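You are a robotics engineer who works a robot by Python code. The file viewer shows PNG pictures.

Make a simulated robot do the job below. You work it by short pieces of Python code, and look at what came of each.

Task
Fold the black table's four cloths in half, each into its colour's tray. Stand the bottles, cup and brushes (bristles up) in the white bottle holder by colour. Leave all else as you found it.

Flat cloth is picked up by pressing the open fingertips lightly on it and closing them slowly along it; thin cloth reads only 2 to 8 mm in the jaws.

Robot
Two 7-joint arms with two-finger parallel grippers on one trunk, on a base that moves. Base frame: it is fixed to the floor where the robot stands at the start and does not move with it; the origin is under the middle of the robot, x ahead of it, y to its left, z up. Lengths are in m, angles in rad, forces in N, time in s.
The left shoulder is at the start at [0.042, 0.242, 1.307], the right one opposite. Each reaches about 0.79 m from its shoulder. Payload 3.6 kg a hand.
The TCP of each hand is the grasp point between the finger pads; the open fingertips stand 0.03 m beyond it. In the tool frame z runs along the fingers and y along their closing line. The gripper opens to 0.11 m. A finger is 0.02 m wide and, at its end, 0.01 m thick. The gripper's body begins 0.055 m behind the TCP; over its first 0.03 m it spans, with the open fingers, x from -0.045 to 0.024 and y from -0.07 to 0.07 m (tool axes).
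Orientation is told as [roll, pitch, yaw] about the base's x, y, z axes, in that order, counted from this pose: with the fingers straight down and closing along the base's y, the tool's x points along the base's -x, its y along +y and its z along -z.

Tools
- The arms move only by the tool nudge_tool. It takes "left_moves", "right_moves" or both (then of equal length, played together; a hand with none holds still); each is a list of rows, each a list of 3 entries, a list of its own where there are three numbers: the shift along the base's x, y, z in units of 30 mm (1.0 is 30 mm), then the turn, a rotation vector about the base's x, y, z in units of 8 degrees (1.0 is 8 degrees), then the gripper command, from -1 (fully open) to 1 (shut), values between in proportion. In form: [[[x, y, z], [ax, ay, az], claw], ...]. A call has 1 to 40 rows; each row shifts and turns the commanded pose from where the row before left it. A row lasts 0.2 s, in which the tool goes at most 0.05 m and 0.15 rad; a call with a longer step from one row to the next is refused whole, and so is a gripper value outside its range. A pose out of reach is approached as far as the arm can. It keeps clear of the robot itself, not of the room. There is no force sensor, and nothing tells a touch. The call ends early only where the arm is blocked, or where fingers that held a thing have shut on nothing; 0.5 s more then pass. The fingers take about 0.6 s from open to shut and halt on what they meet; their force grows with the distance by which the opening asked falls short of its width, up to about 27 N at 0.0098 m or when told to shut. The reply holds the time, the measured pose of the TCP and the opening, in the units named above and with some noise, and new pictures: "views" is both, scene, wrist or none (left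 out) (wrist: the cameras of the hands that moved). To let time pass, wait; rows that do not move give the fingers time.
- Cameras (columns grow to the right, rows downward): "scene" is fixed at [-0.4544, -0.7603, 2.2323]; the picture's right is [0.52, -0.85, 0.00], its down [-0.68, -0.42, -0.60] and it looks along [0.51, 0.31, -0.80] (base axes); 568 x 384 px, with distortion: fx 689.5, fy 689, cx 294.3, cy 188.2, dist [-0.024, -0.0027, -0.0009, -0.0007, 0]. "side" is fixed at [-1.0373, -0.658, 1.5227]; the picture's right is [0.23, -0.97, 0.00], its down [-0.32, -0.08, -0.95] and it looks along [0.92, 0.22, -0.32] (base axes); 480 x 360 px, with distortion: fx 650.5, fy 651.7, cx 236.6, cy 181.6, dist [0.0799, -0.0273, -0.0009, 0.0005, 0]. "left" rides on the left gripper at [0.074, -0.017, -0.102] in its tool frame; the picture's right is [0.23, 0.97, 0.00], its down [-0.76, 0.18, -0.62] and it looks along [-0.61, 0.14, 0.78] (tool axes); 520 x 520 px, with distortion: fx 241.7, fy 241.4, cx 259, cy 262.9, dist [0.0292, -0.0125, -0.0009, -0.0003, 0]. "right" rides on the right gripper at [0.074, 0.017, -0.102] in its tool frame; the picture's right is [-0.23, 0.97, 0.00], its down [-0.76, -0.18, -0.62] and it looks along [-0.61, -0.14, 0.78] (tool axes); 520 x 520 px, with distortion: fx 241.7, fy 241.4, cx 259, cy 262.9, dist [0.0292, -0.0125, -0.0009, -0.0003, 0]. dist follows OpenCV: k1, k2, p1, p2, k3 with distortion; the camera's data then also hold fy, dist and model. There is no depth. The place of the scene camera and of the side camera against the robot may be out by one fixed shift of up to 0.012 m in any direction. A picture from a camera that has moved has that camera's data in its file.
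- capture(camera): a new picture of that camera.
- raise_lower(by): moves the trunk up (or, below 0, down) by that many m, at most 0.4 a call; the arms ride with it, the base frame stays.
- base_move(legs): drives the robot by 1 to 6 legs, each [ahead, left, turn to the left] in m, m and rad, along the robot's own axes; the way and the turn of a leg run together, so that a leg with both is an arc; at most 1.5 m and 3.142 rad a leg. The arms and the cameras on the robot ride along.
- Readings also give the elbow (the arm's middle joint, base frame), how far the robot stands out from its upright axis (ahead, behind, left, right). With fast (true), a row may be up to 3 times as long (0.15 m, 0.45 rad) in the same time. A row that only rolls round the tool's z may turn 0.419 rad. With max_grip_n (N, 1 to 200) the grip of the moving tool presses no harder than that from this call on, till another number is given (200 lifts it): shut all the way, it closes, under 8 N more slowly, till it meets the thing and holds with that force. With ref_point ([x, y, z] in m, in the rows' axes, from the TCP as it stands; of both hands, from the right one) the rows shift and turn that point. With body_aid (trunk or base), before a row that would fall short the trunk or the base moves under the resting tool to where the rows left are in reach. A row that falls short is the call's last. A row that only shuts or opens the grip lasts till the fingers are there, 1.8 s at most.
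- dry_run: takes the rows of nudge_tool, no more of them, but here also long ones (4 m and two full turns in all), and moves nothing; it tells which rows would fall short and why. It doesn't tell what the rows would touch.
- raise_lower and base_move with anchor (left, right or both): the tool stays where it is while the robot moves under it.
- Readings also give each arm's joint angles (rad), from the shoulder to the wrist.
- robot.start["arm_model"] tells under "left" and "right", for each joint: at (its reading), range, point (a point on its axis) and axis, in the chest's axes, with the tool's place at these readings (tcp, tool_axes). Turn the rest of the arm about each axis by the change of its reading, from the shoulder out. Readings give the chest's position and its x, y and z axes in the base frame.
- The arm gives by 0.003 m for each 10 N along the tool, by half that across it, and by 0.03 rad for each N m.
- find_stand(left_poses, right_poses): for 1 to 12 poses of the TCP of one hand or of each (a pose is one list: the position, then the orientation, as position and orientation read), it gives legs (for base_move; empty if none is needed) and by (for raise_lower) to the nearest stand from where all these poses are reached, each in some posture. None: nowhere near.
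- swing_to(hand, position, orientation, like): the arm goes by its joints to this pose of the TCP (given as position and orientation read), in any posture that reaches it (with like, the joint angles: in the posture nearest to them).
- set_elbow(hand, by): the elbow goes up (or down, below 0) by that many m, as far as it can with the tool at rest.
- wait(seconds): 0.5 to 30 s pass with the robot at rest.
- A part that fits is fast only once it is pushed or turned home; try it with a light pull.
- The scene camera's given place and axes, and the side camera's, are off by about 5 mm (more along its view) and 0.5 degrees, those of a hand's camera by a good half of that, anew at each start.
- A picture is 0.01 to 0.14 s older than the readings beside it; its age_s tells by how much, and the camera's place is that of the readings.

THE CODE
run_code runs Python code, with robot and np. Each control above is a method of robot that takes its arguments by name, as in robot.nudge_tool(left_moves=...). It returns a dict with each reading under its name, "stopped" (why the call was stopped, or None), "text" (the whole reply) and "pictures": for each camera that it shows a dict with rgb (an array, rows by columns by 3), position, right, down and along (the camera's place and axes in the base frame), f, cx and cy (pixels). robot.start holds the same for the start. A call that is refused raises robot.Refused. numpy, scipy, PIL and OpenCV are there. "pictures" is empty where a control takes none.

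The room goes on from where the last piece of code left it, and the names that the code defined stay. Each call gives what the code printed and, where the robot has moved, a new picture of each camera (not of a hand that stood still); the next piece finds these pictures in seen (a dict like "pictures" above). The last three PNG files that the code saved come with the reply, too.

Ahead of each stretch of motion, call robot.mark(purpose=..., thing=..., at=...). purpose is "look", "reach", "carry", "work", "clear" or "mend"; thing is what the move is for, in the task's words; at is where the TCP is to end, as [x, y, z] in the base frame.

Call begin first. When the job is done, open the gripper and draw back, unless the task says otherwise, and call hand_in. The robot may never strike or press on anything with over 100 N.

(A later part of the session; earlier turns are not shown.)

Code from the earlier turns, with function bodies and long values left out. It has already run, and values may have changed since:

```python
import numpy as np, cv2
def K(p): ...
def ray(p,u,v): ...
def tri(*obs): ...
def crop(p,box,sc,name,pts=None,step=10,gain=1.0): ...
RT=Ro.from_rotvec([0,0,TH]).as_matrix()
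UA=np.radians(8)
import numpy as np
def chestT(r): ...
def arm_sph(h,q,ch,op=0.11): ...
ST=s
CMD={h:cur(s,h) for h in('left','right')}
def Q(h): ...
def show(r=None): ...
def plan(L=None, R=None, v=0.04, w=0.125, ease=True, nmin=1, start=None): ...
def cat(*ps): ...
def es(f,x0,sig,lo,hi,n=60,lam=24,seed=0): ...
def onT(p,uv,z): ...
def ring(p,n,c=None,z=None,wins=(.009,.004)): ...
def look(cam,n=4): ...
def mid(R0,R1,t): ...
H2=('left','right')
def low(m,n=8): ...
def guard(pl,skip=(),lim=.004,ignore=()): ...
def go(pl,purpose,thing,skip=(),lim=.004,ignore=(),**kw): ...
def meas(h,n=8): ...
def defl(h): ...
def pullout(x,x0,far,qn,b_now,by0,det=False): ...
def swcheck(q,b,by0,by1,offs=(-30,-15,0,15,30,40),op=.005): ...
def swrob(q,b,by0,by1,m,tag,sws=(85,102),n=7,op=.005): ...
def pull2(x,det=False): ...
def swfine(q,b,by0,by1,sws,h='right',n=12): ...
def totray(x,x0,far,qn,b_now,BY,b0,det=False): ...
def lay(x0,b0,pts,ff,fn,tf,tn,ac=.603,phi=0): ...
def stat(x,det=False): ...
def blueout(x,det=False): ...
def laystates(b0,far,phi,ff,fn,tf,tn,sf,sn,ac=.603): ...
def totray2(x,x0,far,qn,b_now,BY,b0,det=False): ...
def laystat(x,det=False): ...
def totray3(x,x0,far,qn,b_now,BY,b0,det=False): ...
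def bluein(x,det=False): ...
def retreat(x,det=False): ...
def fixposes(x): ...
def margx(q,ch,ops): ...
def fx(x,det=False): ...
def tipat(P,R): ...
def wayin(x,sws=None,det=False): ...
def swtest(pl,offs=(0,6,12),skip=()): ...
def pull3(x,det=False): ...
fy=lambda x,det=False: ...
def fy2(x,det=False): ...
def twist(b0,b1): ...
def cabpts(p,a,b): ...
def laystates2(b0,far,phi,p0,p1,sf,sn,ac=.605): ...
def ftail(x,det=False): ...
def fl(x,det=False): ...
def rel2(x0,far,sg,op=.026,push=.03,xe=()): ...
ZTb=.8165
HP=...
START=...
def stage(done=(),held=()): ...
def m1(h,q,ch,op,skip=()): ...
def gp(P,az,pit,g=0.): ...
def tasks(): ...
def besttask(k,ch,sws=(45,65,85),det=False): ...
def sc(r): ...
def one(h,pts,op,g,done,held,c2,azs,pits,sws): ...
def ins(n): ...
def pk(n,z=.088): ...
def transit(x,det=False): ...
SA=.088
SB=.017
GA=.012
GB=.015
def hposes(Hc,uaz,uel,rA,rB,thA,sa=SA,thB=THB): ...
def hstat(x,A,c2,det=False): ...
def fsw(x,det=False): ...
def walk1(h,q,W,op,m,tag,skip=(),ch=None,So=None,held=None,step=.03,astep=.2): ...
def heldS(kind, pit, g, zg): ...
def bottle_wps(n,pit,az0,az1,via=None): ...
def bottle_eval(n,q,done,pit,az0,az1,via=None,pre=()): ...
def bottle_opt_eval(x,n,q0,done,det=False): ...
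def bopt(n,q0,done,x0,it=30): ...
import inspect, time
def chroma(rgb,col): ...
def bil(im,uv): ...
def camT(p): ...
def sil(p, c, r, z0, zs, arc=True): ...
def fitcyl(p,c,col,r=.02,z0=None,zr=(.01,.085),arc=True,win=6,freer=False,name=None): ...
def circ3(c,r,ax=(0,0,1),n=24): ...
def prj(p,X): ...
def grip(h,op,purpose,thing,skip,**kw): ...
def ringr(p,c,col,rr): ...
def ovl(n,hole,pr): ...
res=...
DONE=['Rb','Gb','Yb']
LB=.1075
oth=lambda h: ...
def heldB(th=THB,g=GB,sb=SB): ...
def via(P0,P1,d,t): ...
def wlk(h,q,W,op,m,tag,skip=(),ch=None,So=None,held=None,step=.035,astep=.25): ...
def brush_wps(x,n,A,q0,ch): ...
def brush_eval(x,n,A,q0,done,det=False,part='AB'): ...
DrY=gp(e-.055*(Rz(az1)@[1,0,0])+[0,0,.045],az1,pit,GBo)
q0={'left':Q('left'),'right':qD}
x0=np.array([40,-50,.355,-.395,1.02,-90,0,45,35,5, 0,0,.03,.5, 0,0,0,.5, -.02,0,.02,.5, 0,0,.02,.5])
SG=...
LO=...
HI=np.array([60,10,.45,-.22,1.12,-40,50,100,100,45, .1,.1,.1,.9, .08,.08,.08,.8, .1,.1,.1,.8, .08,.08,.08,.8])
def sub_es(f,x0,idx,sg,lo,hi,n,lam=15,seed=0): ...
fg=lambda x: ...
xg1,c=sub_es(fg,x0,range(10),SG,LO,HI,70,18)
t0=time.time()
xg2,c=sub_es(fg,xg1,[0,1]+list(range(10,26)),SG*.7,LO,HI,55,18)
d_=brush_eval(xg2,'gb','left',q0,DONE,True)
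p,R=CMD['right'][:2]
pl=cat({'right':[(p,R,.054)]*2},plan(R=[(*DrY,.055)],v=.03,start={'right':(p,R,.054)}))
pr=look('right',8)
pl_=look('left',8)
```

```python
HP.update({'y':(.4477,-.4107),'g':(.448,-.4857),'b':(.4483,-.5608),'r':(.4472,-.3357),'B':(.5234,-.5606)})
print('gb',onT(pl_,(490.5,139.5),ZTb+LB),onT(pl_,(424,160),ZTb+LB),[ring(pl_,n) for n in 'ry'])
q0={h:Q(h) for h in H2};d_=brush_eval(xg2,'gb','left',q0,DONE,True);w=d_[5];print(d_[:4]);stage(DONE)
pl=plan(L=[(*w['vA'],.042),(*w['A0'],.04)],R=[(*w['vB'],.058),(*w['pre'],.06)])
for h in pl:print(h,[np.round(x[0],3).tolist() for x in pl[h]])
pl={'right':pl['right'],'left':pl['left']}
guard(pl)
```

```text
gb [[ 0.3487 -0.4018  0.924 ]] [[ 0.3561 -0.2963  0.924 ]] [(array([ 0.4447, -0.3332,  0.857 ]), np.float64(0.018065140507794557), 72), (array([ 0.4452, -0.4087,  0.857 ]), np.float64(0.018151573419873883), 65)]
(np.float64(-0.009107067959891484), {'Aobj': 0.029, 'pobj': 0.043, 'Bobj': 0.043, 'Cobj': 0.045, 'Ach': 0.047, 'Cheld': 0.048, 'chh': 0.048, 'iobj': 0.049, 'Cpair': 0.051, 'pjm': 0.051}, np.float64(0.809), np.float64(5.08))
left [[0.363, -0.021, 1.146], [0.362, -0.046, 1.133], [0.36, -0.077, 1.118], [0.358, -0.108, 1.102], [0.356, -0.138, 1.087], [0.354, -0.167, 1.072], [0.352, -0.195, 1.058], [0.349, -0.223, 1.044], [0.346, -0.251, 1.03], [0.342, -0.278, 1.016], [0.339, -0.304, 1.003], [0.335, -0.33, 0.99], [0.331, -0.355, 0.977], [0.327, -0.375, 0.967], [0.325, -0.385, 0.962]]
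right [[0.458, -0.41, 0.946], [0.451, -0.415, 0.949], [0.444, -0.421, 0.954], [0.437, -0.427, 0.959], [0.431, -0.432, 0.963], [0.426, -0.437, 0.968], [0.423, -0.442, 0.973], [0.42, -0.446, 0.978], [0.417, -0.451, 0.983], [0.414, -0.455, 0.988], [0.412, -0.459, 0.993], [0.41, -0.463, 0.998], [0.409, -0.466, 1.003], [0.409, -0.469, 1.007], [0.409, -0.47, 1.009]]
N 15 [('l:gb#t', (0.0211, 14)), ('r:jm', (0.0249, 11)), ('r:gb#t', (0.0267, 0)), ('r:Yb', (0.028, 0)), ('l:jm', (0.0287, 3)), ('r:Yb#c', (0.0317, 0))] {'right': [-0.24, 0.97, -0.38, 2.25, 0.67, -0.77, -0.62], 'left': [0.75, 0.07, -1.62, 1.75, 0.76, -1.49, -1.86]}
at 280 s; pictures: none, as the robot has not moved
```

```python
r=go(pl,'reach','green brush',lim=.015)
pl_=look('left',8);pr=look('right',8);print(defl('left'),defl('right'))
s=START['gb'];X=np.vstack([circ3([*s,ZTb+z],r_,n=16) for z,r_ in ((.026,.018),(LB,.0078))])
crop(pl_,(150,110,370,310),4.5,'l.png',pts=prj(pl_,X));crop(pr,(0,0,520,340),2,'r.png',step=20)
```

```text
N 15 [('l:gb#t', (0.0211, 14)), ('r:jm', (0.0249, 11)), ('r:gb#t', (0.0267, 0)), ('r:Yb', (0.028, 0)), ('l:jm', (0.0287, 3)), ('r:Yb#c', (0.0317, 0))] {'right': [-0.24, 0.97, -0.38, 2.25, 0.67, -0.77, -0.62], 'left': [0.75, 0.07, -1.62, 1.75, 0.76, -1.49, -1.86]}
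t 283.7 stopped None base [ 0.016 -0.335 14.747] chest z 1.369 pitch 2.0
  left [ 0.3255 -0.3851  0.9611] dcmd [ 0.1 -0.1 -0.4] 0.004 op 0.0413 q [ 0.76  0.07 -1.62  1.75  0.76 -1.49 -1.86] sw 94 holder 12 0.098
  right [ 0.4085 -0.4703  1.0089] dcmd [-0.3 -0.6 -0.2] 0.003 op 0.0597 q [-0.23  0.99 -0.41  2.26  0.64 -0.76 -0.57] sw 59 cab 2 0.063
(array([ 0.1014,  0.0235, -0.6421]), array([-0.1552,  2.9443, -0.5352])) (array([-0.2399, -0.0417,  0.2581]), array([-0.4749, -0.7745, -2.6032]))
at 284 s; pictures: scene, right, left, side, l.png, r.png
```

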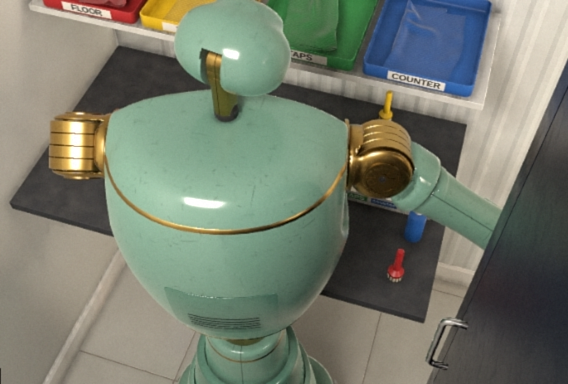

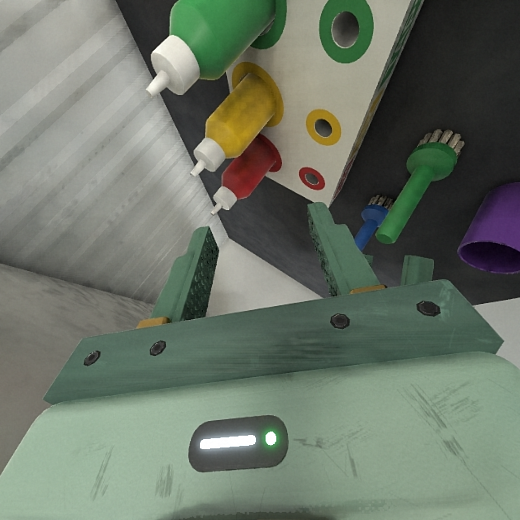

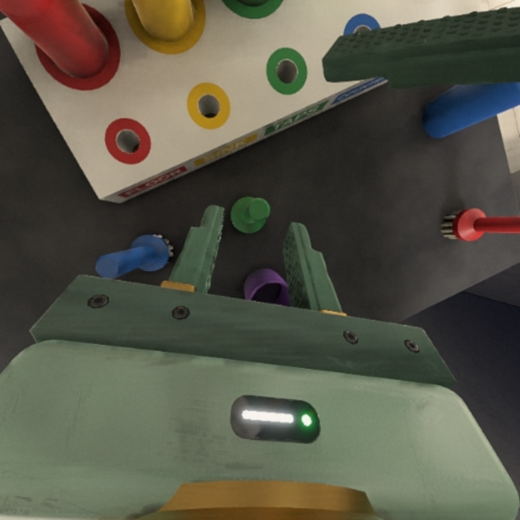

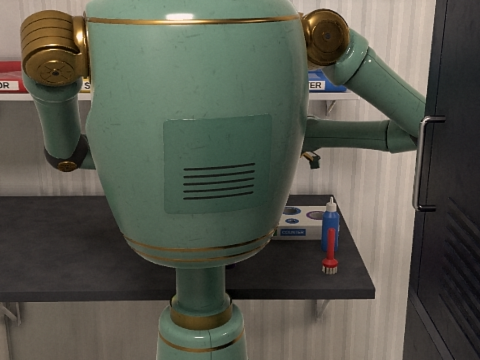

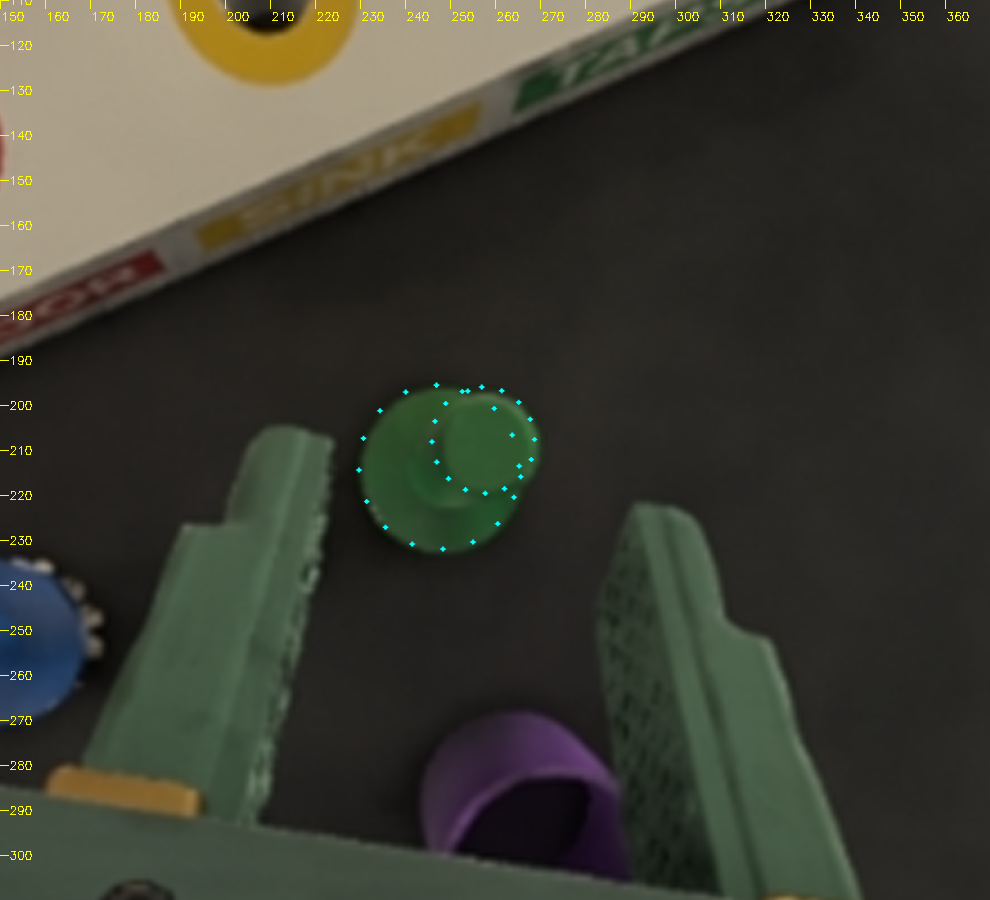

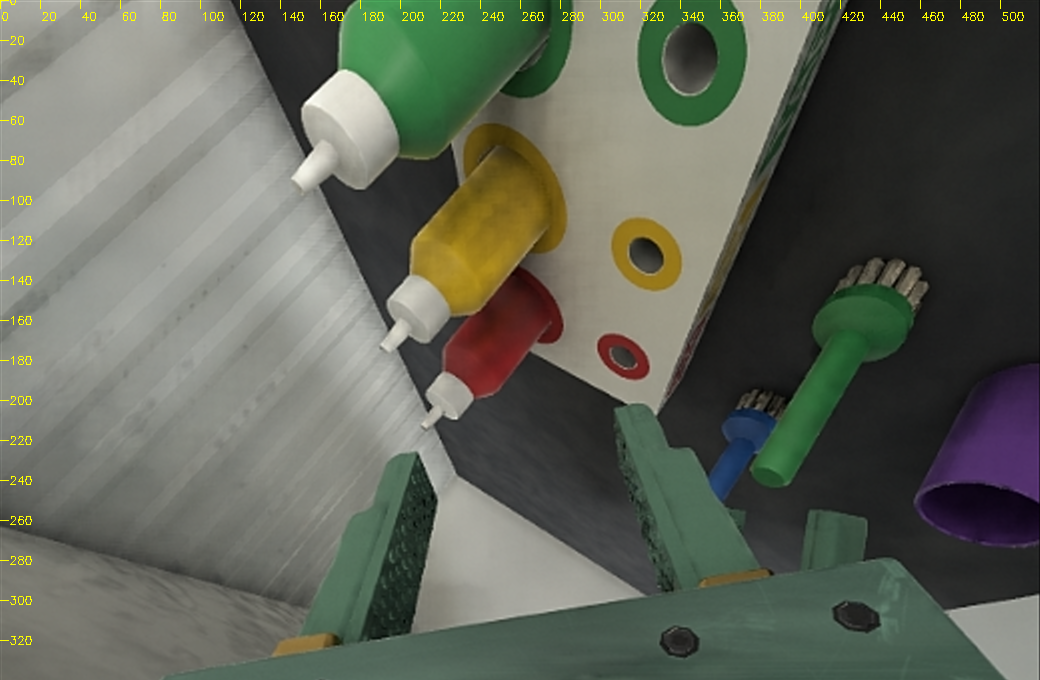

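```python
show()
top=np.ravel(onT(pl_,(259,208.3),ZTb+LB));print(top,np.ravel(onT(pl_,(248.3,214.2),ZTb+.026)),[ring(pl_,n) for n in 'ryg'],[ring(pr,n) for n in 'yg'])
START['gb']=(float(top[0]),float(top[1]));pr_g0=pr;pl_g0=pl_
stage(DONE);G=gp(np.r_[START['gb'],ZTb+SA],xg2[1],xg2[0],GA)
pl=plan(L=[(*G,.036)],v=.02)
r=go(pl,'reach','green brush',skip=('gb',),lim=.015)
pl_=look('left',6);X=np.vstack([circ3([*START['gb'],ZTb+z],r_,n=16) for z,r_ in ((.026,.018),(LB,.0073))])
crop(pl_,(180,160,340,320),5,'l.png',pts=prj(pl_,X))
```

```text
t 283.7 stopped None base [ 0.016 -0.335 14.747] chest z 1.369 pitch 2.0
  left [ 0.3255 -0.3851  0.9611] dcmd [ 0.1 -0.1 -0.4] 0.004 op 0.0413 q [ 0.76  0.07 -1.62  1.75  0.76 -1.49 -1.86] sw 94 holder 12 0.098
  right [ 0.4085 -0.4703  1.0089] dcmd [-0.3 -0.6 -0.2] 0.003 op 0.0597 q [-0.23  0.99 -0.41  2.26  0.64 -0.76 -0.57] sw 59 cab 2 0.063
[ 0.3482 -0.4029  0.924 ] [ 0.3485 -0.4025  0.8425] [(array([ 0.4451, -0.3325,  0.857 ]), np.float64(0.018261869011034906), 72), (array([ 0.4458, -0.4079,  0.857 ]), np.float64(0.018325759899488182), 72), (array([ 0.4466, -0.4835,  0.857 ]), np.float64(0.01840184444344259), 72)] [(array([ 0.4467, -0.408 ,  0.857 ]), np.float64(0.018119007009321543), 72), (array([ 0.4473, -0.4822,  0.857 ]), np.float64(0.0183404000571935), 52)]
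N 5 [('l:bb#t', (0.0357, 4)), ('l:jm', (0.0402, 4)), ('l:chest', (0.0449, 0)), ('l:cup', (0.0464, 4)), ('l:ik', (0.0499, 2)), ('l:holder', (0.0511, 4))] {'left': [0.73, 0.0, -1.66, 1.52, 0.67, -1.28, -1.94]}
t 285.2 stopped None base [ 0.016 -0.335 14.747] chest z 1.369 pitch 2.0
  left [ 0.3433 -0.3986  0.9149] dcmd [0.1 0.8 0.1] 0.004 op 0.0355 q [ 0.74  0.   -1.66  1.53  0.66 -1.29 -1.94] sw 97 holder 12 0.052
  right [ 0.4085 -0.4702  1.0089] dcmd [-0.3 -0.5 -0.2] 0.003 op 0.0597 q [-0.23  0.99 -0.41  2.26  0.64 -0.76 -0.57] sw 59 cab 2 0.063
at 285 s; pictures: scene, left, side, l.png
```

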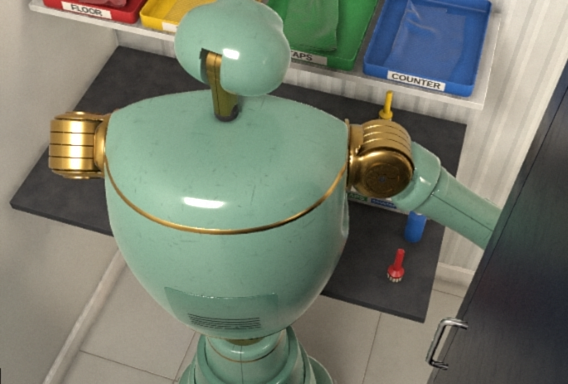

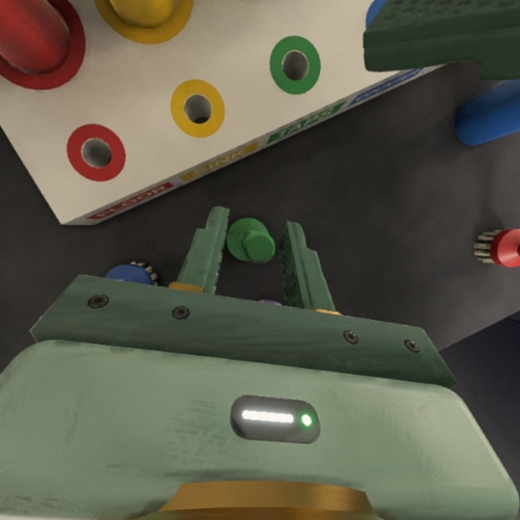

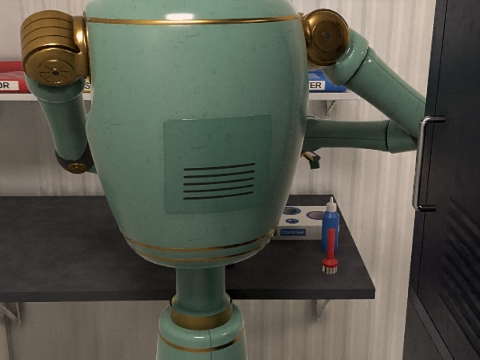

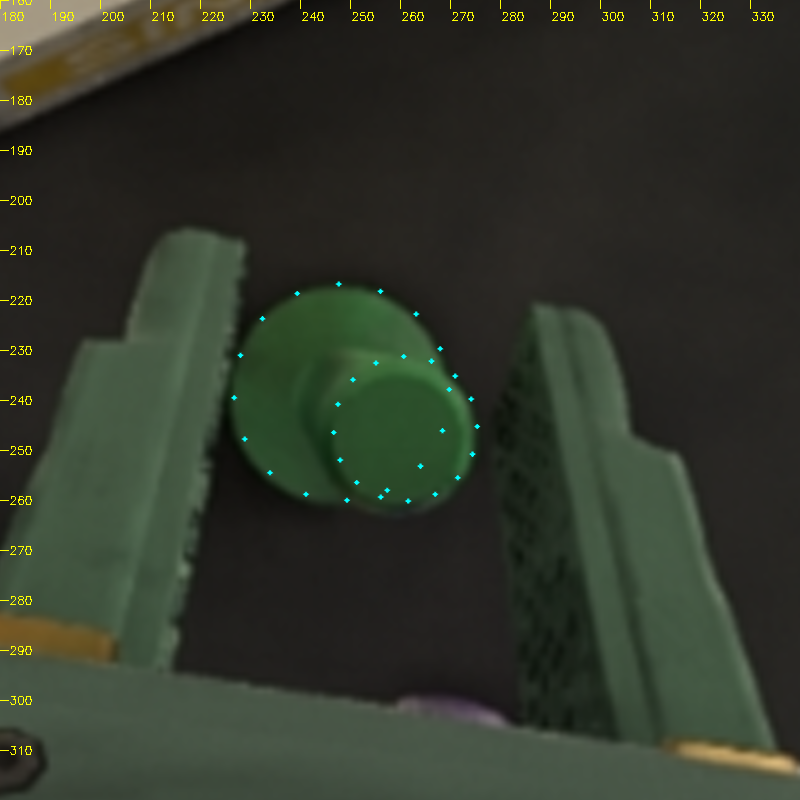

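```python
r=grip('left',0,'reach','green brush',('gb',),max_grip_n=15)
pl_1=look('left',4)
stage(DONE,['gb']);Lf=(G[0]+[0,0,.03],G[1])
pl=plan(L=[(*Lf,0),(*w['vL'],0),(*w['PA'],0)],v=.03,w=.12)
m={};wlk('left',Q('left'),pl['left'],.016,m,'C',held=heldS('brush',xg2[0],GA,SA),ch=chestT(ST),So=arm_sph('right',Q('right'),chestT(ST),.06));print(low(m,5))
def hsd(pl,h,hs,So): return min(paird_(np.c_[x[0]+hs[:,:3]@x[1].T,hs[:,3]],So) for x in pl[h])
def paird_(A,B): return (np.linalg.norm(A[:,None,:3]-B[None,:,:3],axis=2)-A[:,None,3]-B[None,:,3]).min()
dh=hsd(pl,'left',heldS('brush',xg2[0],GA,SA),arm_sph('right',Q('right'),chestT(ST),.06));print('brush-right hand',dh)
if dh>.008:
    r=go(pl,'carry','green brush',lim=.015)
    pl_=look('left',6);pr=look('right',8)
    crop(pl_1,(180,160,340,320),3,'l0.png');crop(pl_,(180,160,340,320),3,'l.png');crop(pr,(160,110,360,320),4.5,'r.png')
```

```text
N 1 [('l:bb#t', (0.0357, 0)), ('l:jm', (0.0402, 0)), ('l:ik', (0.0495, 0)), ('l:cup', (0.0502, 0)), ('pair', (0.0527, 0)), ('l:holder', (0.0593, 0))] {'left': [0.74, 0.0, -1.66, 1.52, 0.67, -1.28, -1.94]}
t 286.7 stopped None base [ 0.016 -0.335 14.747] chest z 1.369 pitch 1.9
  left [ 0.3435 -0.3993  0.9146] dcmd [ 0.2  0.  -0.2] 0.004 op 0.0152 q [ 0.74  0.   -1.66  1.52  0.67 -1.29 -1.94] sw 97 holder 12 0.056
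  right [ 0.4084 -0.4702  1.0089] dcmd [-0.4 -0.5 -0.2] 0.003 op 0.0597 q [-0.23  0.99 -0.41  2.26  0.64 -0.76 -0.57] sw 59 cab 2 0.063
{'Cheld': 0.044, 'Cobj': 0.046, 'Cpair': 0.051, 'Chh': 0.062, 'Carm': 0.065}
brush-right hand -0.003787244920520295
at 287 s; pictures: scene, left, side
```

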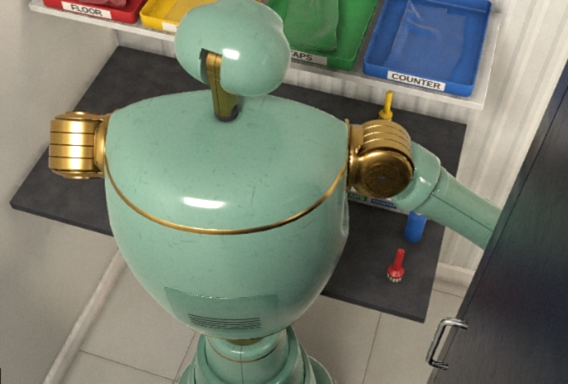

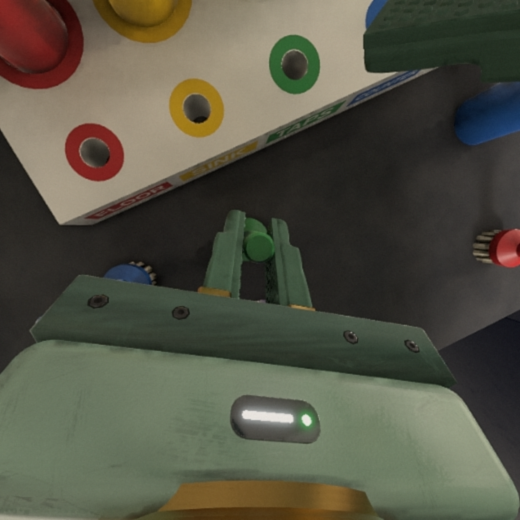

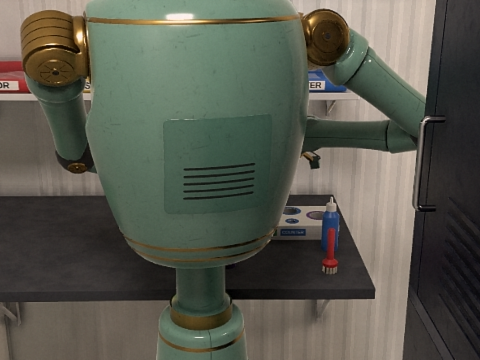

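```python
ch=chestT(ST);So=arm_sph('right',Q('right'),ch,.06);hs=heldS('brush',xg2[0],GA,SA)
def rowsd(pl,h,hs,So): return np.round([paird_(np.c_[x[0]+hs[:,:3]@x[1].T,hs[:,3]],So) for x in pl[h]],3)
print(rowsd(pl,'left',hs,So))
zB=w['PB'][1][:,2];best=[]
for sh in (0,.005,.01):
  for dz in (0,-.01,-.02):
    for dy in (0,.015,.03):
      for t in (.53,.7):
        PA2=(w['PA'][0]+sh*zB,w['PA'][1]);v=(w['vL'][0]+[.01,dy,dz],mid(G[1],PA2[1],t))
        pl2=plan(L=[(*Lf,0),(*v,0),(*PA2,0)],v=.03,w=.12);m={};wlk('left',Q('left'),pl2['left'],.016,m,'C',held=hs,ch=ch,So=So);m.pop('_J')
        best.append((round(float(rowsd(pl2,'left',hs,So).min()),4),sh,dz,dy,t,low(m,3)))
for b in sorted(best,key=lambda b:-min(b[0]+.02,min(b[5].values())))[:8]:print(b)
```

```text
[ 0.066  0.059  0.058  0.058  0.057  0.057  0.057  0.057  0.057  0.055  0.054  0.051  0.043  0.035  0.027  0.018  0.009  0.001 -0.004 -0.     0.01   0.021
  0.027]
(0.015, 0.01, -0.01, 0.03, 0.53, {'Cobj': 0.038, 'Cheld': 0.042, 'Cpair': 0.056})
(0.012, 0.005, -0.01, 0.03, 0.53, {'Cobj': 0.039, 'Cheld': 0.042, 'Cpair': 0.056})
(0.012, 0.01, 0, 0.03, 0.53, {'Cobj': 0.041, 'Cheld': 0.042, 'Cpair': 0.056})
(0.012, 0.01, -0.01, 0.015, 0.53, {'Cobj': 0.037, 'Cheld': 0.045, 'Cpair': 0.055})
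(0.012, 0.01, -0.01, 0.03, 0.7, {'Cobj': 0.035, 'Cheld': 0.041, 'Cpair': 0.056})
(0.012, 0, -0.02, 0.03, 0.53, {'Cobj': 0.03, 'Cheld': 0.042, 'Cpair': 0.057})
(0.015, 0.005, -0.02, 0.03, 0.53, {'Cobj': 0.03, 'Cheld': 0.042, 'Cpair': 0.057})
(0.019, 0.01, -0.02, 0.03, 0.53, {'Cobj': 0.03, 'Cheld': 0.042, 'Cpair': 0.057})
at 287 s; pictures: none, as the robot has not moved
```

```python
PA2=(w['PA'][0]+.01*zB,w['PA'][1]);v=(w['vL'][0]+[.01,.03,-.008],mid(G[1],PA2[1],.53))
pl=plan(L=[(*Lf,0),(*v,0),(*PA2,0)],v=.035,w=.135);print(rowsd(pl,'left',hs,So))
r=go(pl,'carry','green brush',lim=.015)
pl_=look('left',6);pr=look('right',8)
def brushX(tip,u,n=14):
    # tip: bristle end; u: from handle to head
    return np.vstack([circ3(tip-s*u,r_,u,n) for s,r_ in ((0,.016),(.018,.018),(.026,.018),(LB,.0075))])
pA,RA_=meas('left');uA=RA_@np.array([-np.sin(np.radians(xg2[0])),0,np.cos(np.radians(xg2[0]))]);tip=pA+GA*RA_[:,2]+SA*uA
crop(pl_1,(180,160,340,320),3,'l0.png');crop(pl_,(180,160,340,320),3,'l.png');crop(pr,(180,130,340,320),5.5,'r.png',pts=prj(pr,brushX(tip,uA)))
```

```text
[0.065 0.059 0.06  0.061 0.064 0.068 0.073 0.076 0.077 0.071 0.064 0.055 0.047 0.037 0.027 0.019 0.014 0.016 0.022 0.03  0.034]
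N 21 [('l:bb#t', (0.0311, 16)), ('l:jm', (0.0409, 0)), ('pair', (0.0441, 2)), ('l:ik', (0.0497, 18)), ('l:Rb', (0.0591, 20)), ('l:cup', (0.0604, 0))] {'left': [0.51, 0.1, -0.94, 1.27, 1.63, -0.9, -1.22]}
t 291.2 stopped None base [ 0.016 -0.335 14.747] chest z 1.369 pitch 1.9
  left [ 0.432  -0.3473  0.9615] dcmd [-0.4  0.3 -0.7] 0.004 op 0.0152 q [ 0.5   0.1  -0.93  1.27  1.63 -0.91 -1.22] sw 50 holder 12 0.080
  right [ 0.4084 -0.4702  1.0089] dcmd [-0.4 -0.5 -0.2] 0.003 op 0.0597 q [-0.23  0.99 -0.41  2.26  0.64 -0.76 -0.57] sw 59 cab 2 0.063
at 291 s; pictures: scene, left, side, l0.png, l.png, r.png
```

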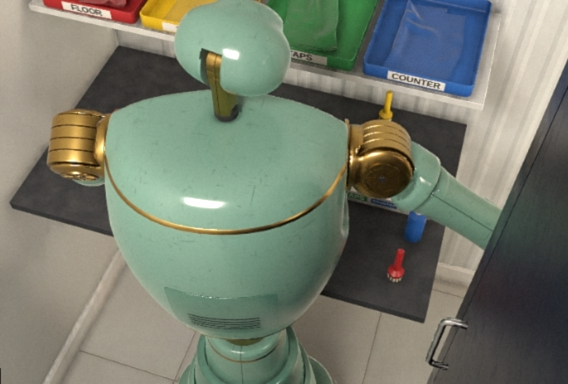

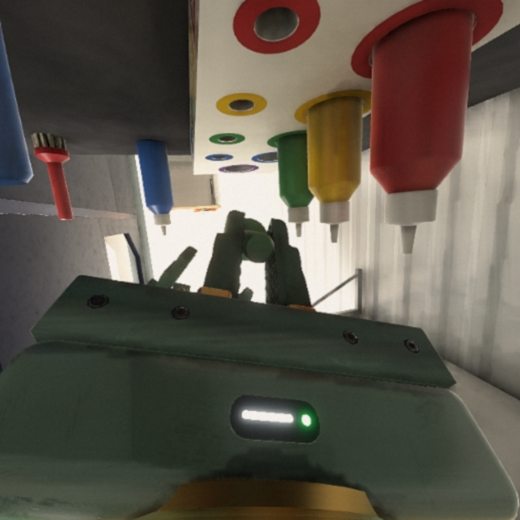

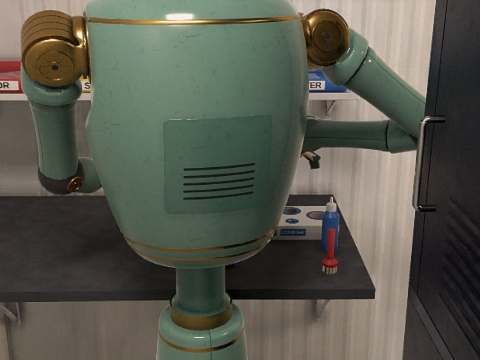

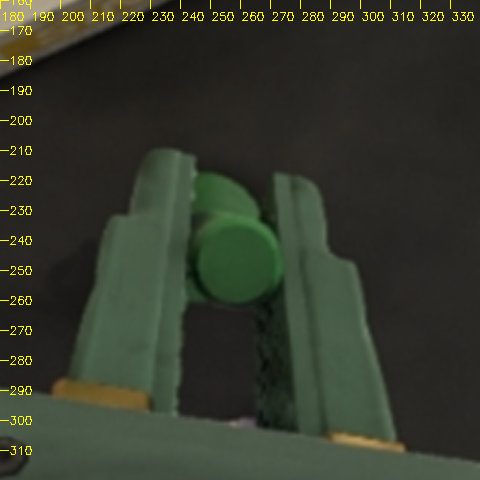

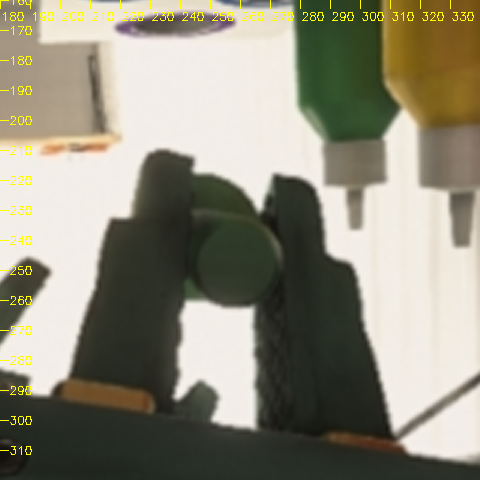

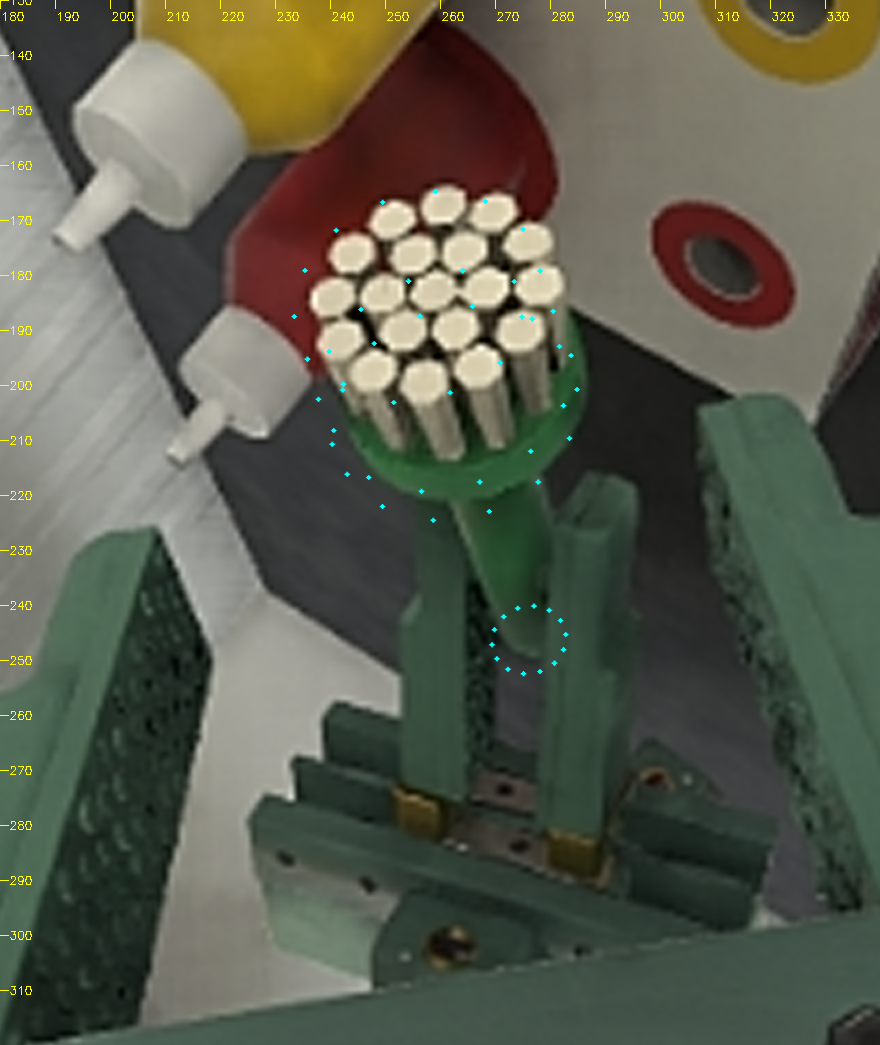

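```python
from scipy.optimize import least_squares
from scipy import ndimage as ndi
def tufts(p,c,rad,thr=None,name=None):
    g=p['rgb'].astype(np.float32).min(2);z=4;x0,y0=int(c[0]-rad),int(c[1]-rad);n=int(2*rad)
    M=np.array([[z,0,-x0*z],[0,z,-y0*z]],float);G_=cv2.warpAffine(g,M,(n*z,n*z),flags=cv2.INTER_CUBIC)
    s=rad/30*2.2*z;L=-ndi.gaussian_laplace(G_,s);mx=(L==ndi.maximum_filter(L,int(2.6*s)));ys,xs=np.nonzero(mx);v=L[ys,xs]*ndi.gaussian_filter(G_,s/2)[ys,xs]**2
    U=np.c_[xs/z+x0,ys/z+y0];k=np.linalg.norm(U-c,axis=1)<rad*.95;U=U[k];v=v[k];i=np.argsort(-v)[:19]
    if name:crop(p,(x0-10,y0-10,x0+n+10,y0+n+10),8,name,pts=U[i])
    return U[i]
def tuftmodel(ro,ri,ph1,ph2):
    t=np.arange(12)*np.pi/6+ph1;s=np.arange(6)*np.pi/3+ph2
    return np.vstack([[0,0],np.c_[ri*np.cos(s),ri*np.sin(s)],np.c_[ro*np.cos(t),ro*np.sin(t)]])
def basis(u):
    e1=np.cross(u,[0,0,1.]) if abs(u[2])<.9 else np.cross(u,[0,1.,0]);e1/=np.linalg.norm(e1);return e1,np.cross(u,e1)
def fit_tufts(p,U,tip0,u0,ro=.0135,freeu=False,fixd=None):
    best=None;e1,e2=basis(u0);o=camT(p)
    def pts(x):
        u=u0+(x[6]*e1+x[7]*e2 if freeu else 0);u=u/np.linalg.norm(u);f1=e1-u*(e1@u);f1/=np.linalg.norm(f1);f2=np.cross(u,f1)
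        T=tuftmodel(ro,ro*x[3],x[4],x[5]);return prj(p,x[:3]+T[:,:1]*f1+T[:,1:]*f2),u
    c=U.mean(0);d=RT.T@ray(p,*c)[1];t0=o+d*np.linalg.norm(tip0-o)
    for a in np.arange(3)*np.pi/18:
        for b in np.arange(3)*np.pi/9:
            x=np.r_[t0,.52,a,b,0,0];P=pts(x)[0];j=np.linalg.norm(U[:,None]-P[None],axis=2).argmin(1)
            s=least_squares(lambda x:(pts(x)[0][j]-U).ravel(),x,x_scale=[.001]*3+[.05]*5,loss='soft_l1',f_scale=.5,max_nfev=15)
            if best is None or s.cost<best.cost:best=s
    return best.x[:3],pts(best.x)[1],round(float(best.x[3]),3),round(float(np.sqrt(np.mean(best.fun**2))),2)
U=tufts(pr,np.array([259,183.]),28,name='t.png')
for fu in (False,True):
    t_,u_,ri,rms=fit_tufts(pr,U,tip,uA,freeu=fu);print(t_.round(4),((t_-tip)*1000).round(1),u_.round(3),ri,rms,np.linalg.norm(t_-camT(pr)))
print(tip.round(4),uA.round(3),np.linalg.norm(tip-camT(pr)));pr_h0=pr;U_h0=U
```

```text
[ 0.4459 -0.4458  0.9587] [-2.1 -0.8 -1.1] [ 0.148 -0.988  0.038] 0.531 0.61 0.17759642633782466
[ 0.4468 -0.4439  0.9576] [-1.2  1.1 -2.2] [ 0.123 -0.991  0.049] 0.534 0.62 0.1799274087421434
[ 0.448  -0.445   0.9598] [ 0.148 -0.988  0.038] 0.17848609347326327
at 291 s; pictures: t.png
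```

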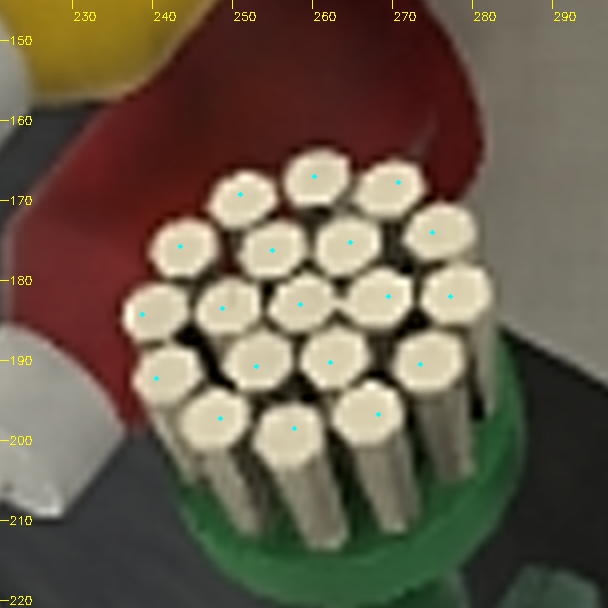

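```python
t_=tip+np.array([-.002,-.0005,-.0013]);RB=w['PB'][1];PB2=(t_-SB*uA-GB*RB[:,2],RB)
print(np.degrees(np.arccos(-uA@RB[:,2])),np.degrees(np.arcsin(uA@RB[:,1])))
pl=plan(R=[(*PB2,.056)],v=.022)
r=go(pl,'reach','green brush',lim=.012)
pr=look('right',8);print(defl('right'))
crop(pr,(180,150,340,330),5.5,'r.png',pts=prj(pr,brushX(t_,uA)))
c=prj(pr,t_)[0];U=tufts(pr,c,38,name='t.png')
t2,u_,ri,rms=fit_tufts(pr,U,t_,uA);pB,RB_=meas('right');print(((t2-t_)*1000).round(1),rms,'in tool',(RB_.T@(t2-SB*uA-pB)*1000).round(1))
X,res=tri((pr_h0,*prj(pr_h0,fit_tufts(pr_h0,U_h0,tip,uA)[0])[0]),(pr,*prj(pr,t2)[0]));print((RT.T@X-t2)*1000,res)
```

```text
59.86841152159087 0.12541543751067127
N 5 [('r:jm', (0.0283, 0)), ('r:Yb#t', (0.0384, 4)), ('r:Yb#c', (0.0393, 4)), ('pair', (0.0443, 4)), ('r:ik', (0.0498, 2)), ('r:Yb', (0.0515, 4))] {'right': [-0.06, 0.82, -0.55, 2.06, 0.64, -0.75, -0.68]}
Traceback (most recent call last):
  File "code231", line 5, in <module>
    r=go(pl,'reach','green brush',lim=.012)
  File "code54", line 26, in go
    h=[h for h in pl][-1];mark(purpose,thing,pl[h][-1][0]);return run(pl,**kw)
                                                                  ~~~^^^^^^^^^
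  File "code9", line 4, in row
    def row(p0,R0,p1,R1,g): return [list(map(float,RT@(np.array(p1)-np.array(p0))/U)),list(map(float,RT@Ro.from_matrix(R1@R0.T).as_rotvec()/UA)),float(g)]
                                                   ~~~~~~~~~~~~~~~~~~~~~~~~~~~~~~^~
ValueError: operands could not be broadcast together with shapes (3,) (19,2)
at 291 s; pictures: none, as the robot has not moved
```

```python
U=.03
import types,dis as _dis
mine={'SG','LO','HI','LB','oth','via','basis','sil','bil','chroma','camT','grip','circ3','prj','ovl','A','C','D','W','X','G','S','R','e','s','m','q','w','v','c','ch','So','hs','tip','top','best','b','t','sh','dz','dy','RB','res','rms','ri','U','UA','Lf','p','pit','r','x','n','k','j','i','h','f','ps','pd','pr','pl','qs','d_','x0','q0','qD','Dr','az1','t0','fg','dh','zB','fu','ndi','tufts','c_','o','u'}
def gl(co):
    s={i.argval for i in _dis.get_instructions(co) if i.opname=='LOAD_GLOBAL'}
    for k in co.co_consts:
        if isinstance(k,types.CodeType):s|=gl(k)
    return s
core='go guard run row plan part cat show upd mark swing meas defl look cal avg ring onT pT ona onb tri ray fk ik aik swivel withsw jm jc chestT arm_sph envq objq chestd paird stage m1 gp hori walk1 hposes es softmin low logR rotm Rz Ry mid Q baseT crop ortho pose6 sim trunk bmove jclear heldS Rm K circfit samp rows'.split()
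for k in core:
    f=globals().get(k)
    if isinstance(f,types.FunctionType):
        z=gl(f.__code__)&mine
        if z:print(k,z)
    else:print(k,type(f))
print(U,UA,np.degrees(UA))
```

```text
row {'U', 'UA'}
0.03 0.13962634015954636 8.0
at 291 s; pictures: none, as the robot has not moved
```

```python
assert U==.03
pl=plan(R=[(*PB2,.056)],v=.022)
r=go(pl,'reach','green brush',lim=.012)
pr=look('right',8);print(defl('right'))
crop(pr,(180,150,340,330),5.5,'r.png',pts=prj(pr,brushX(t_,uA)))
Ut=tufts(pr,prj(pr,t_)[0],38,name='t.png')
t2,u_,ri,rms=fit_tufts(pr,Ut,t_,uA);pB,RB_=meas('right');print(((t2-t_)*1000).round(1),rms,'in tool',(RB_.T@(t2-SB*uA-pB)*1000).round(1))
X,res=tri((pr_h0,*prj(pr_h0,fit_tufts(pr_h0,U_h0,tip,uA)[0])[0]),(pr,*prj(pr,t2)[0]));print((RT.T@X-t2)*1000,res)
```

```text
N 5 [('r:jm', (0.0283, 0)), ('r:Yb#t', (0.0384, 4)), ('r:Yb#c', (0.0393, 4)), ('pair', (0.0443, 4)), ('r:ik', (0.0498, 2)), ('r:Yb', (0.0515, 4))] {'right': [-0.06, 0.82, -0.55, 2.06, 0.64, -0.75, -0.68]}
t 292.5 stopped None base [ 0.016 -0.335 14.747] chest z 1.369 pitch 2.0
  left [ 0.4322 -0.3473  0.9618] dcmd [-0.2  0.3 -0.4] 0.004 op 0.0152 q [ 0.5   0.1  -0.93  1.27  1.63 -0.91 -1.22] sw 50 holder 12 0.080
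  right [ 0.436  -0.4364  0.9674] dcmd [-0.   0.7 -0.4] 0.002 op 0.0566 q [-0.06  0.82 -0.55  2.06  0.63 -0.75 -0.67] sw 54 holder 25 0.064
(array([-0.1962,  1.3266, -0.1569]), array([-0.2347,  0.5319, -1.7894]))
[-0.5 -1.7 -0.9] 0.67 in tool [ 2.6  1.1 13.6]
[ 3.1228  8.0522 -2.821 ] [0.0003, 0.0003]
at 293 s; pictures: scene, right, side, r.png, t.png
```

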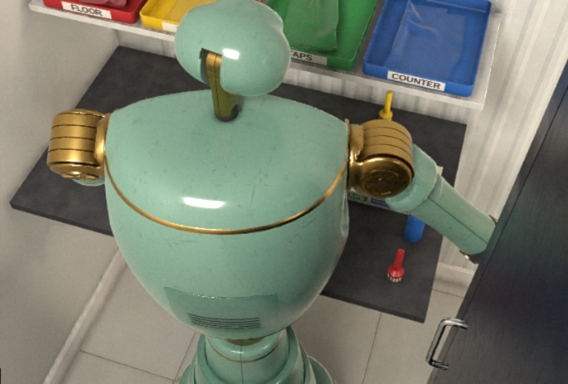

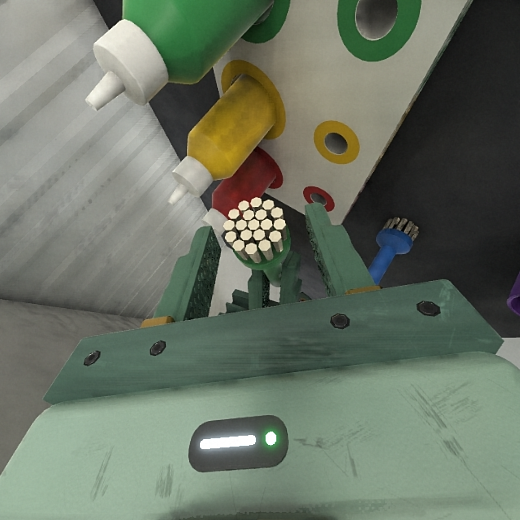

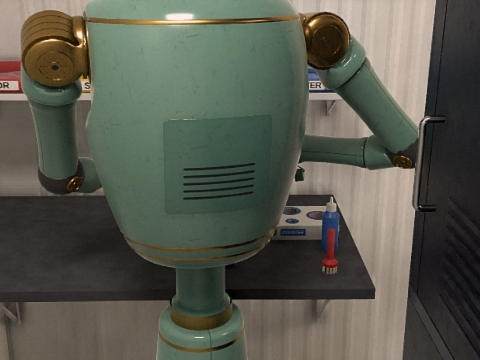

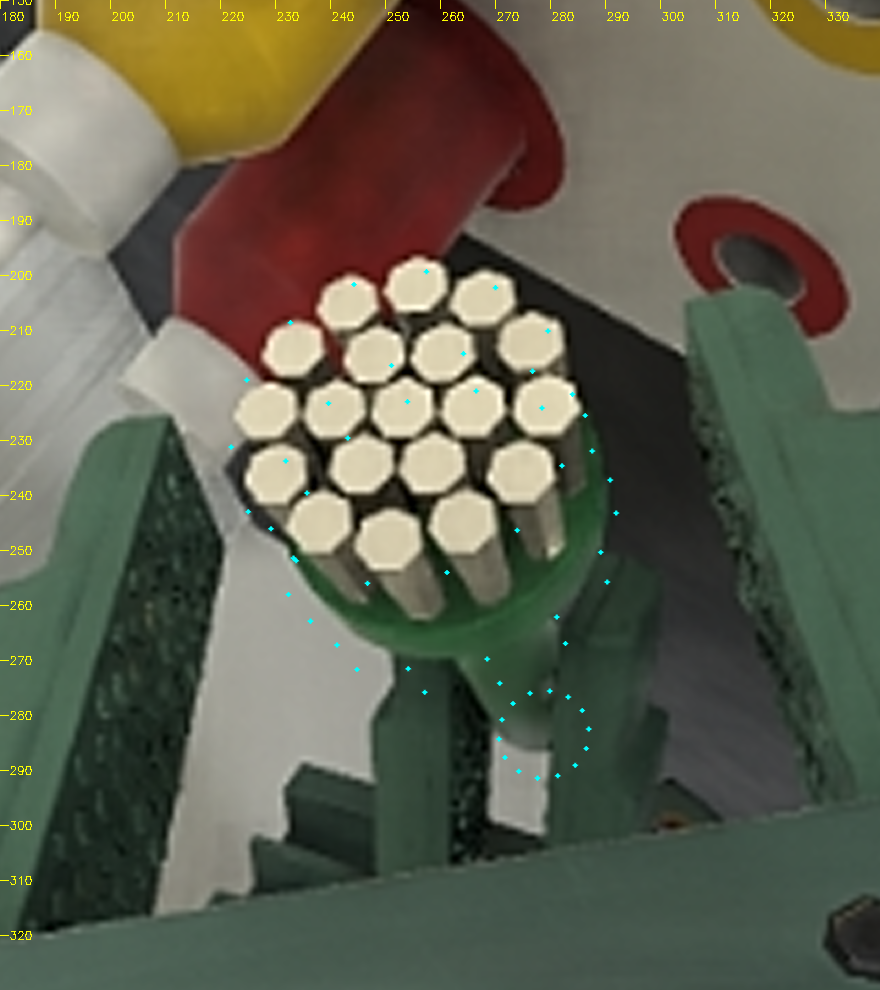

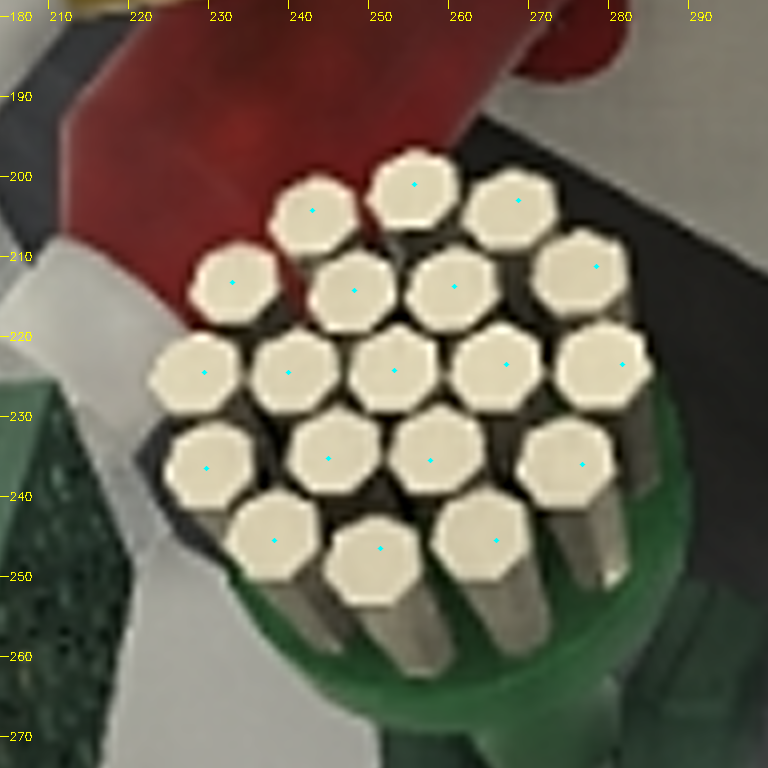

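```python
p3=PB2[0]+RB@np.array([-.002,0,.0035])
r=go({'right':[(p3,RB,.048),(p3,RB,.044),(p3,RB,0)]},'reach','green brush',lim=.012,max_grip_n=15)
pr=look('right',8);print(defl('right'),defl('left'))
crop(pr,(180,150,340,330),5.5,'r.png')
```

```text
N 3 [('pair', (0.0335, 2)), ('r:Yb#c', (0.038, 0)), ('r:Yb#t', (0.0392, 0)), ('r:jm', (0.0465, 0)), ('r:Yb', (0.0484, 1)), ('r:ik', (0.05, 2))] {'right': [-0.05, 0.81, -0.56, 2.05, 0.63, -0.76, -0.67]}
t 294.3 stopped None base [ 0.016 -0.335 14.747] chest z 1.369 pitch 2.0
  left [ 0.4322 -0.3471  0.9615] dcmd [-0.1  0.5 -0.7] 0.004 op 0.0152 q [ 0.5   0.1  -0.93  1.27  1.63 -0.91 -1.23] sw 50 holder 12 0.080
  right [ 0.4374 -0.433   0.9652] dcmd [ 0.6  0.5 -1. ] 0.004 op 0.0343 q [-0.04  0.81 -0.56  2.05  0.63 -0.76 -0.67] sw 54 holder 25 0.069
(array([ 0.6104,  0.975 , -0.4897]), array([-2.1225,  2.1477, -3.1265])) (array([-0.1986, -0.0599, -0.2747]), array([-0.0072, -1.9499, -3.2326]))
at 294 s; pictures: scene, right, side, r.png
```

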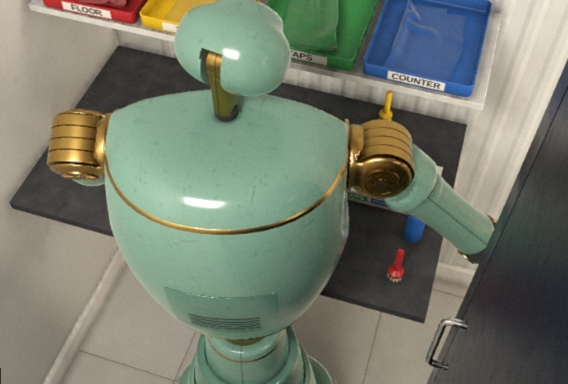

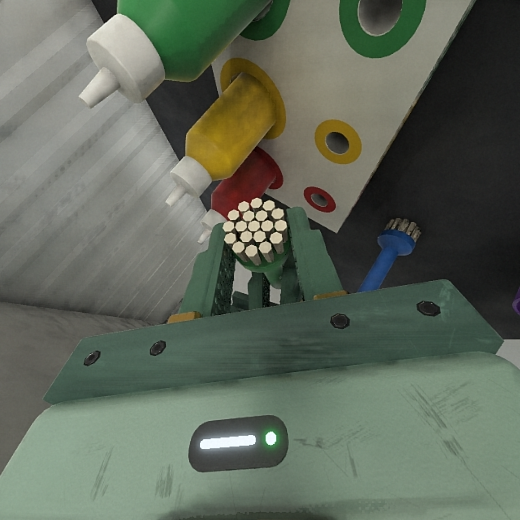

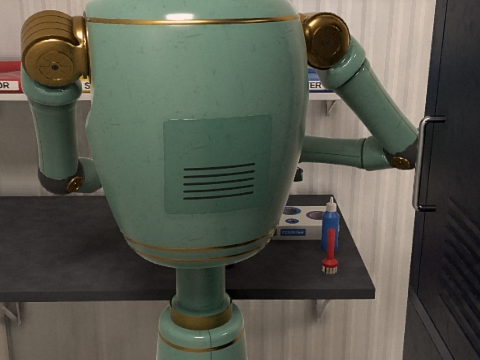

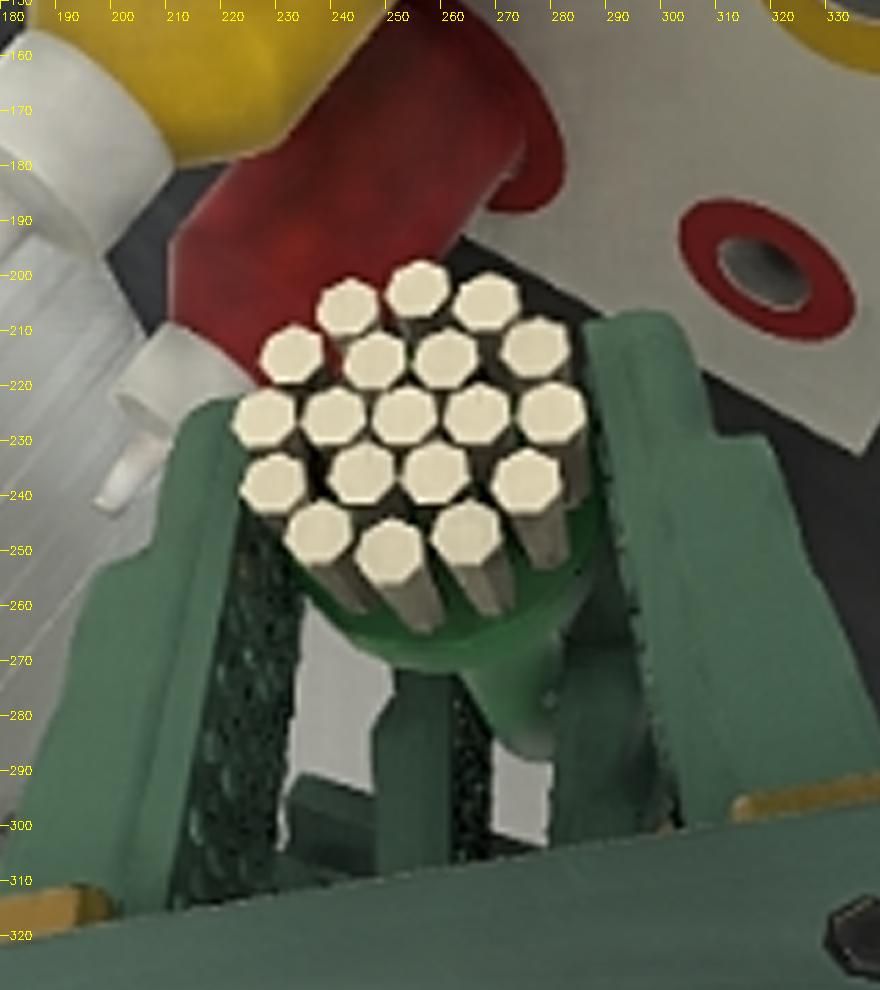

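```python
p,R=CMD['left'][:2];RA2=(p-.045*R[:,2]-.025*uA,R)
pl=cat({'left':[(p,R,.036)]*2},plan(L=[(*RA2,.045)],v=.035,start={'left':(p,R,.036)}))
r=go(pl,'clear','green brush',lim=.012)
pr=look('right',8);pl_=look('left',8)
crop(pr,(200,180,320,320),7,'r.png');crop(pl_,(130,100,380,330),4,'l.png')
```

```text
N 6 [('l:bb#t', (0.034, 1)), ('pair', (0.0366, 1)), ('l:Rb#c', (0.0433, 2)), ('l:Rb', (0.0468, 1)), ('l:ik', (0.0494, 0)), ('l:Rb#t', (0.0495, 2))] {'left': [0.48, 0.29, -0.89, 1.46, 1.71, -0.98, -1.17]}
t 296.1 stopped None base [ 0.016 -0.335 14.747] chest z 1.369 pitch 2.0
  left [ 0.4162 -0.2841  0.9818] dcmd [-0.5  0.7 -0.1] 0.003 op 0.0433 q [ 0.48  0.29 -0.89  1.47  1.7  -0.98 -1.16] sw 51 shelf 10 0.084
  right [ 0.4367 -0.4336  0.9657] dcmd [-0.1 -0.1 -0.5] 0.004 op 0.0343 q [-0.05  0.81 -0.56  2.05  0.63 -0.76 -0.67] sw 54 holder 25 0.069
at 296 s; pictures: scene, left, side, r.png, l.png
```

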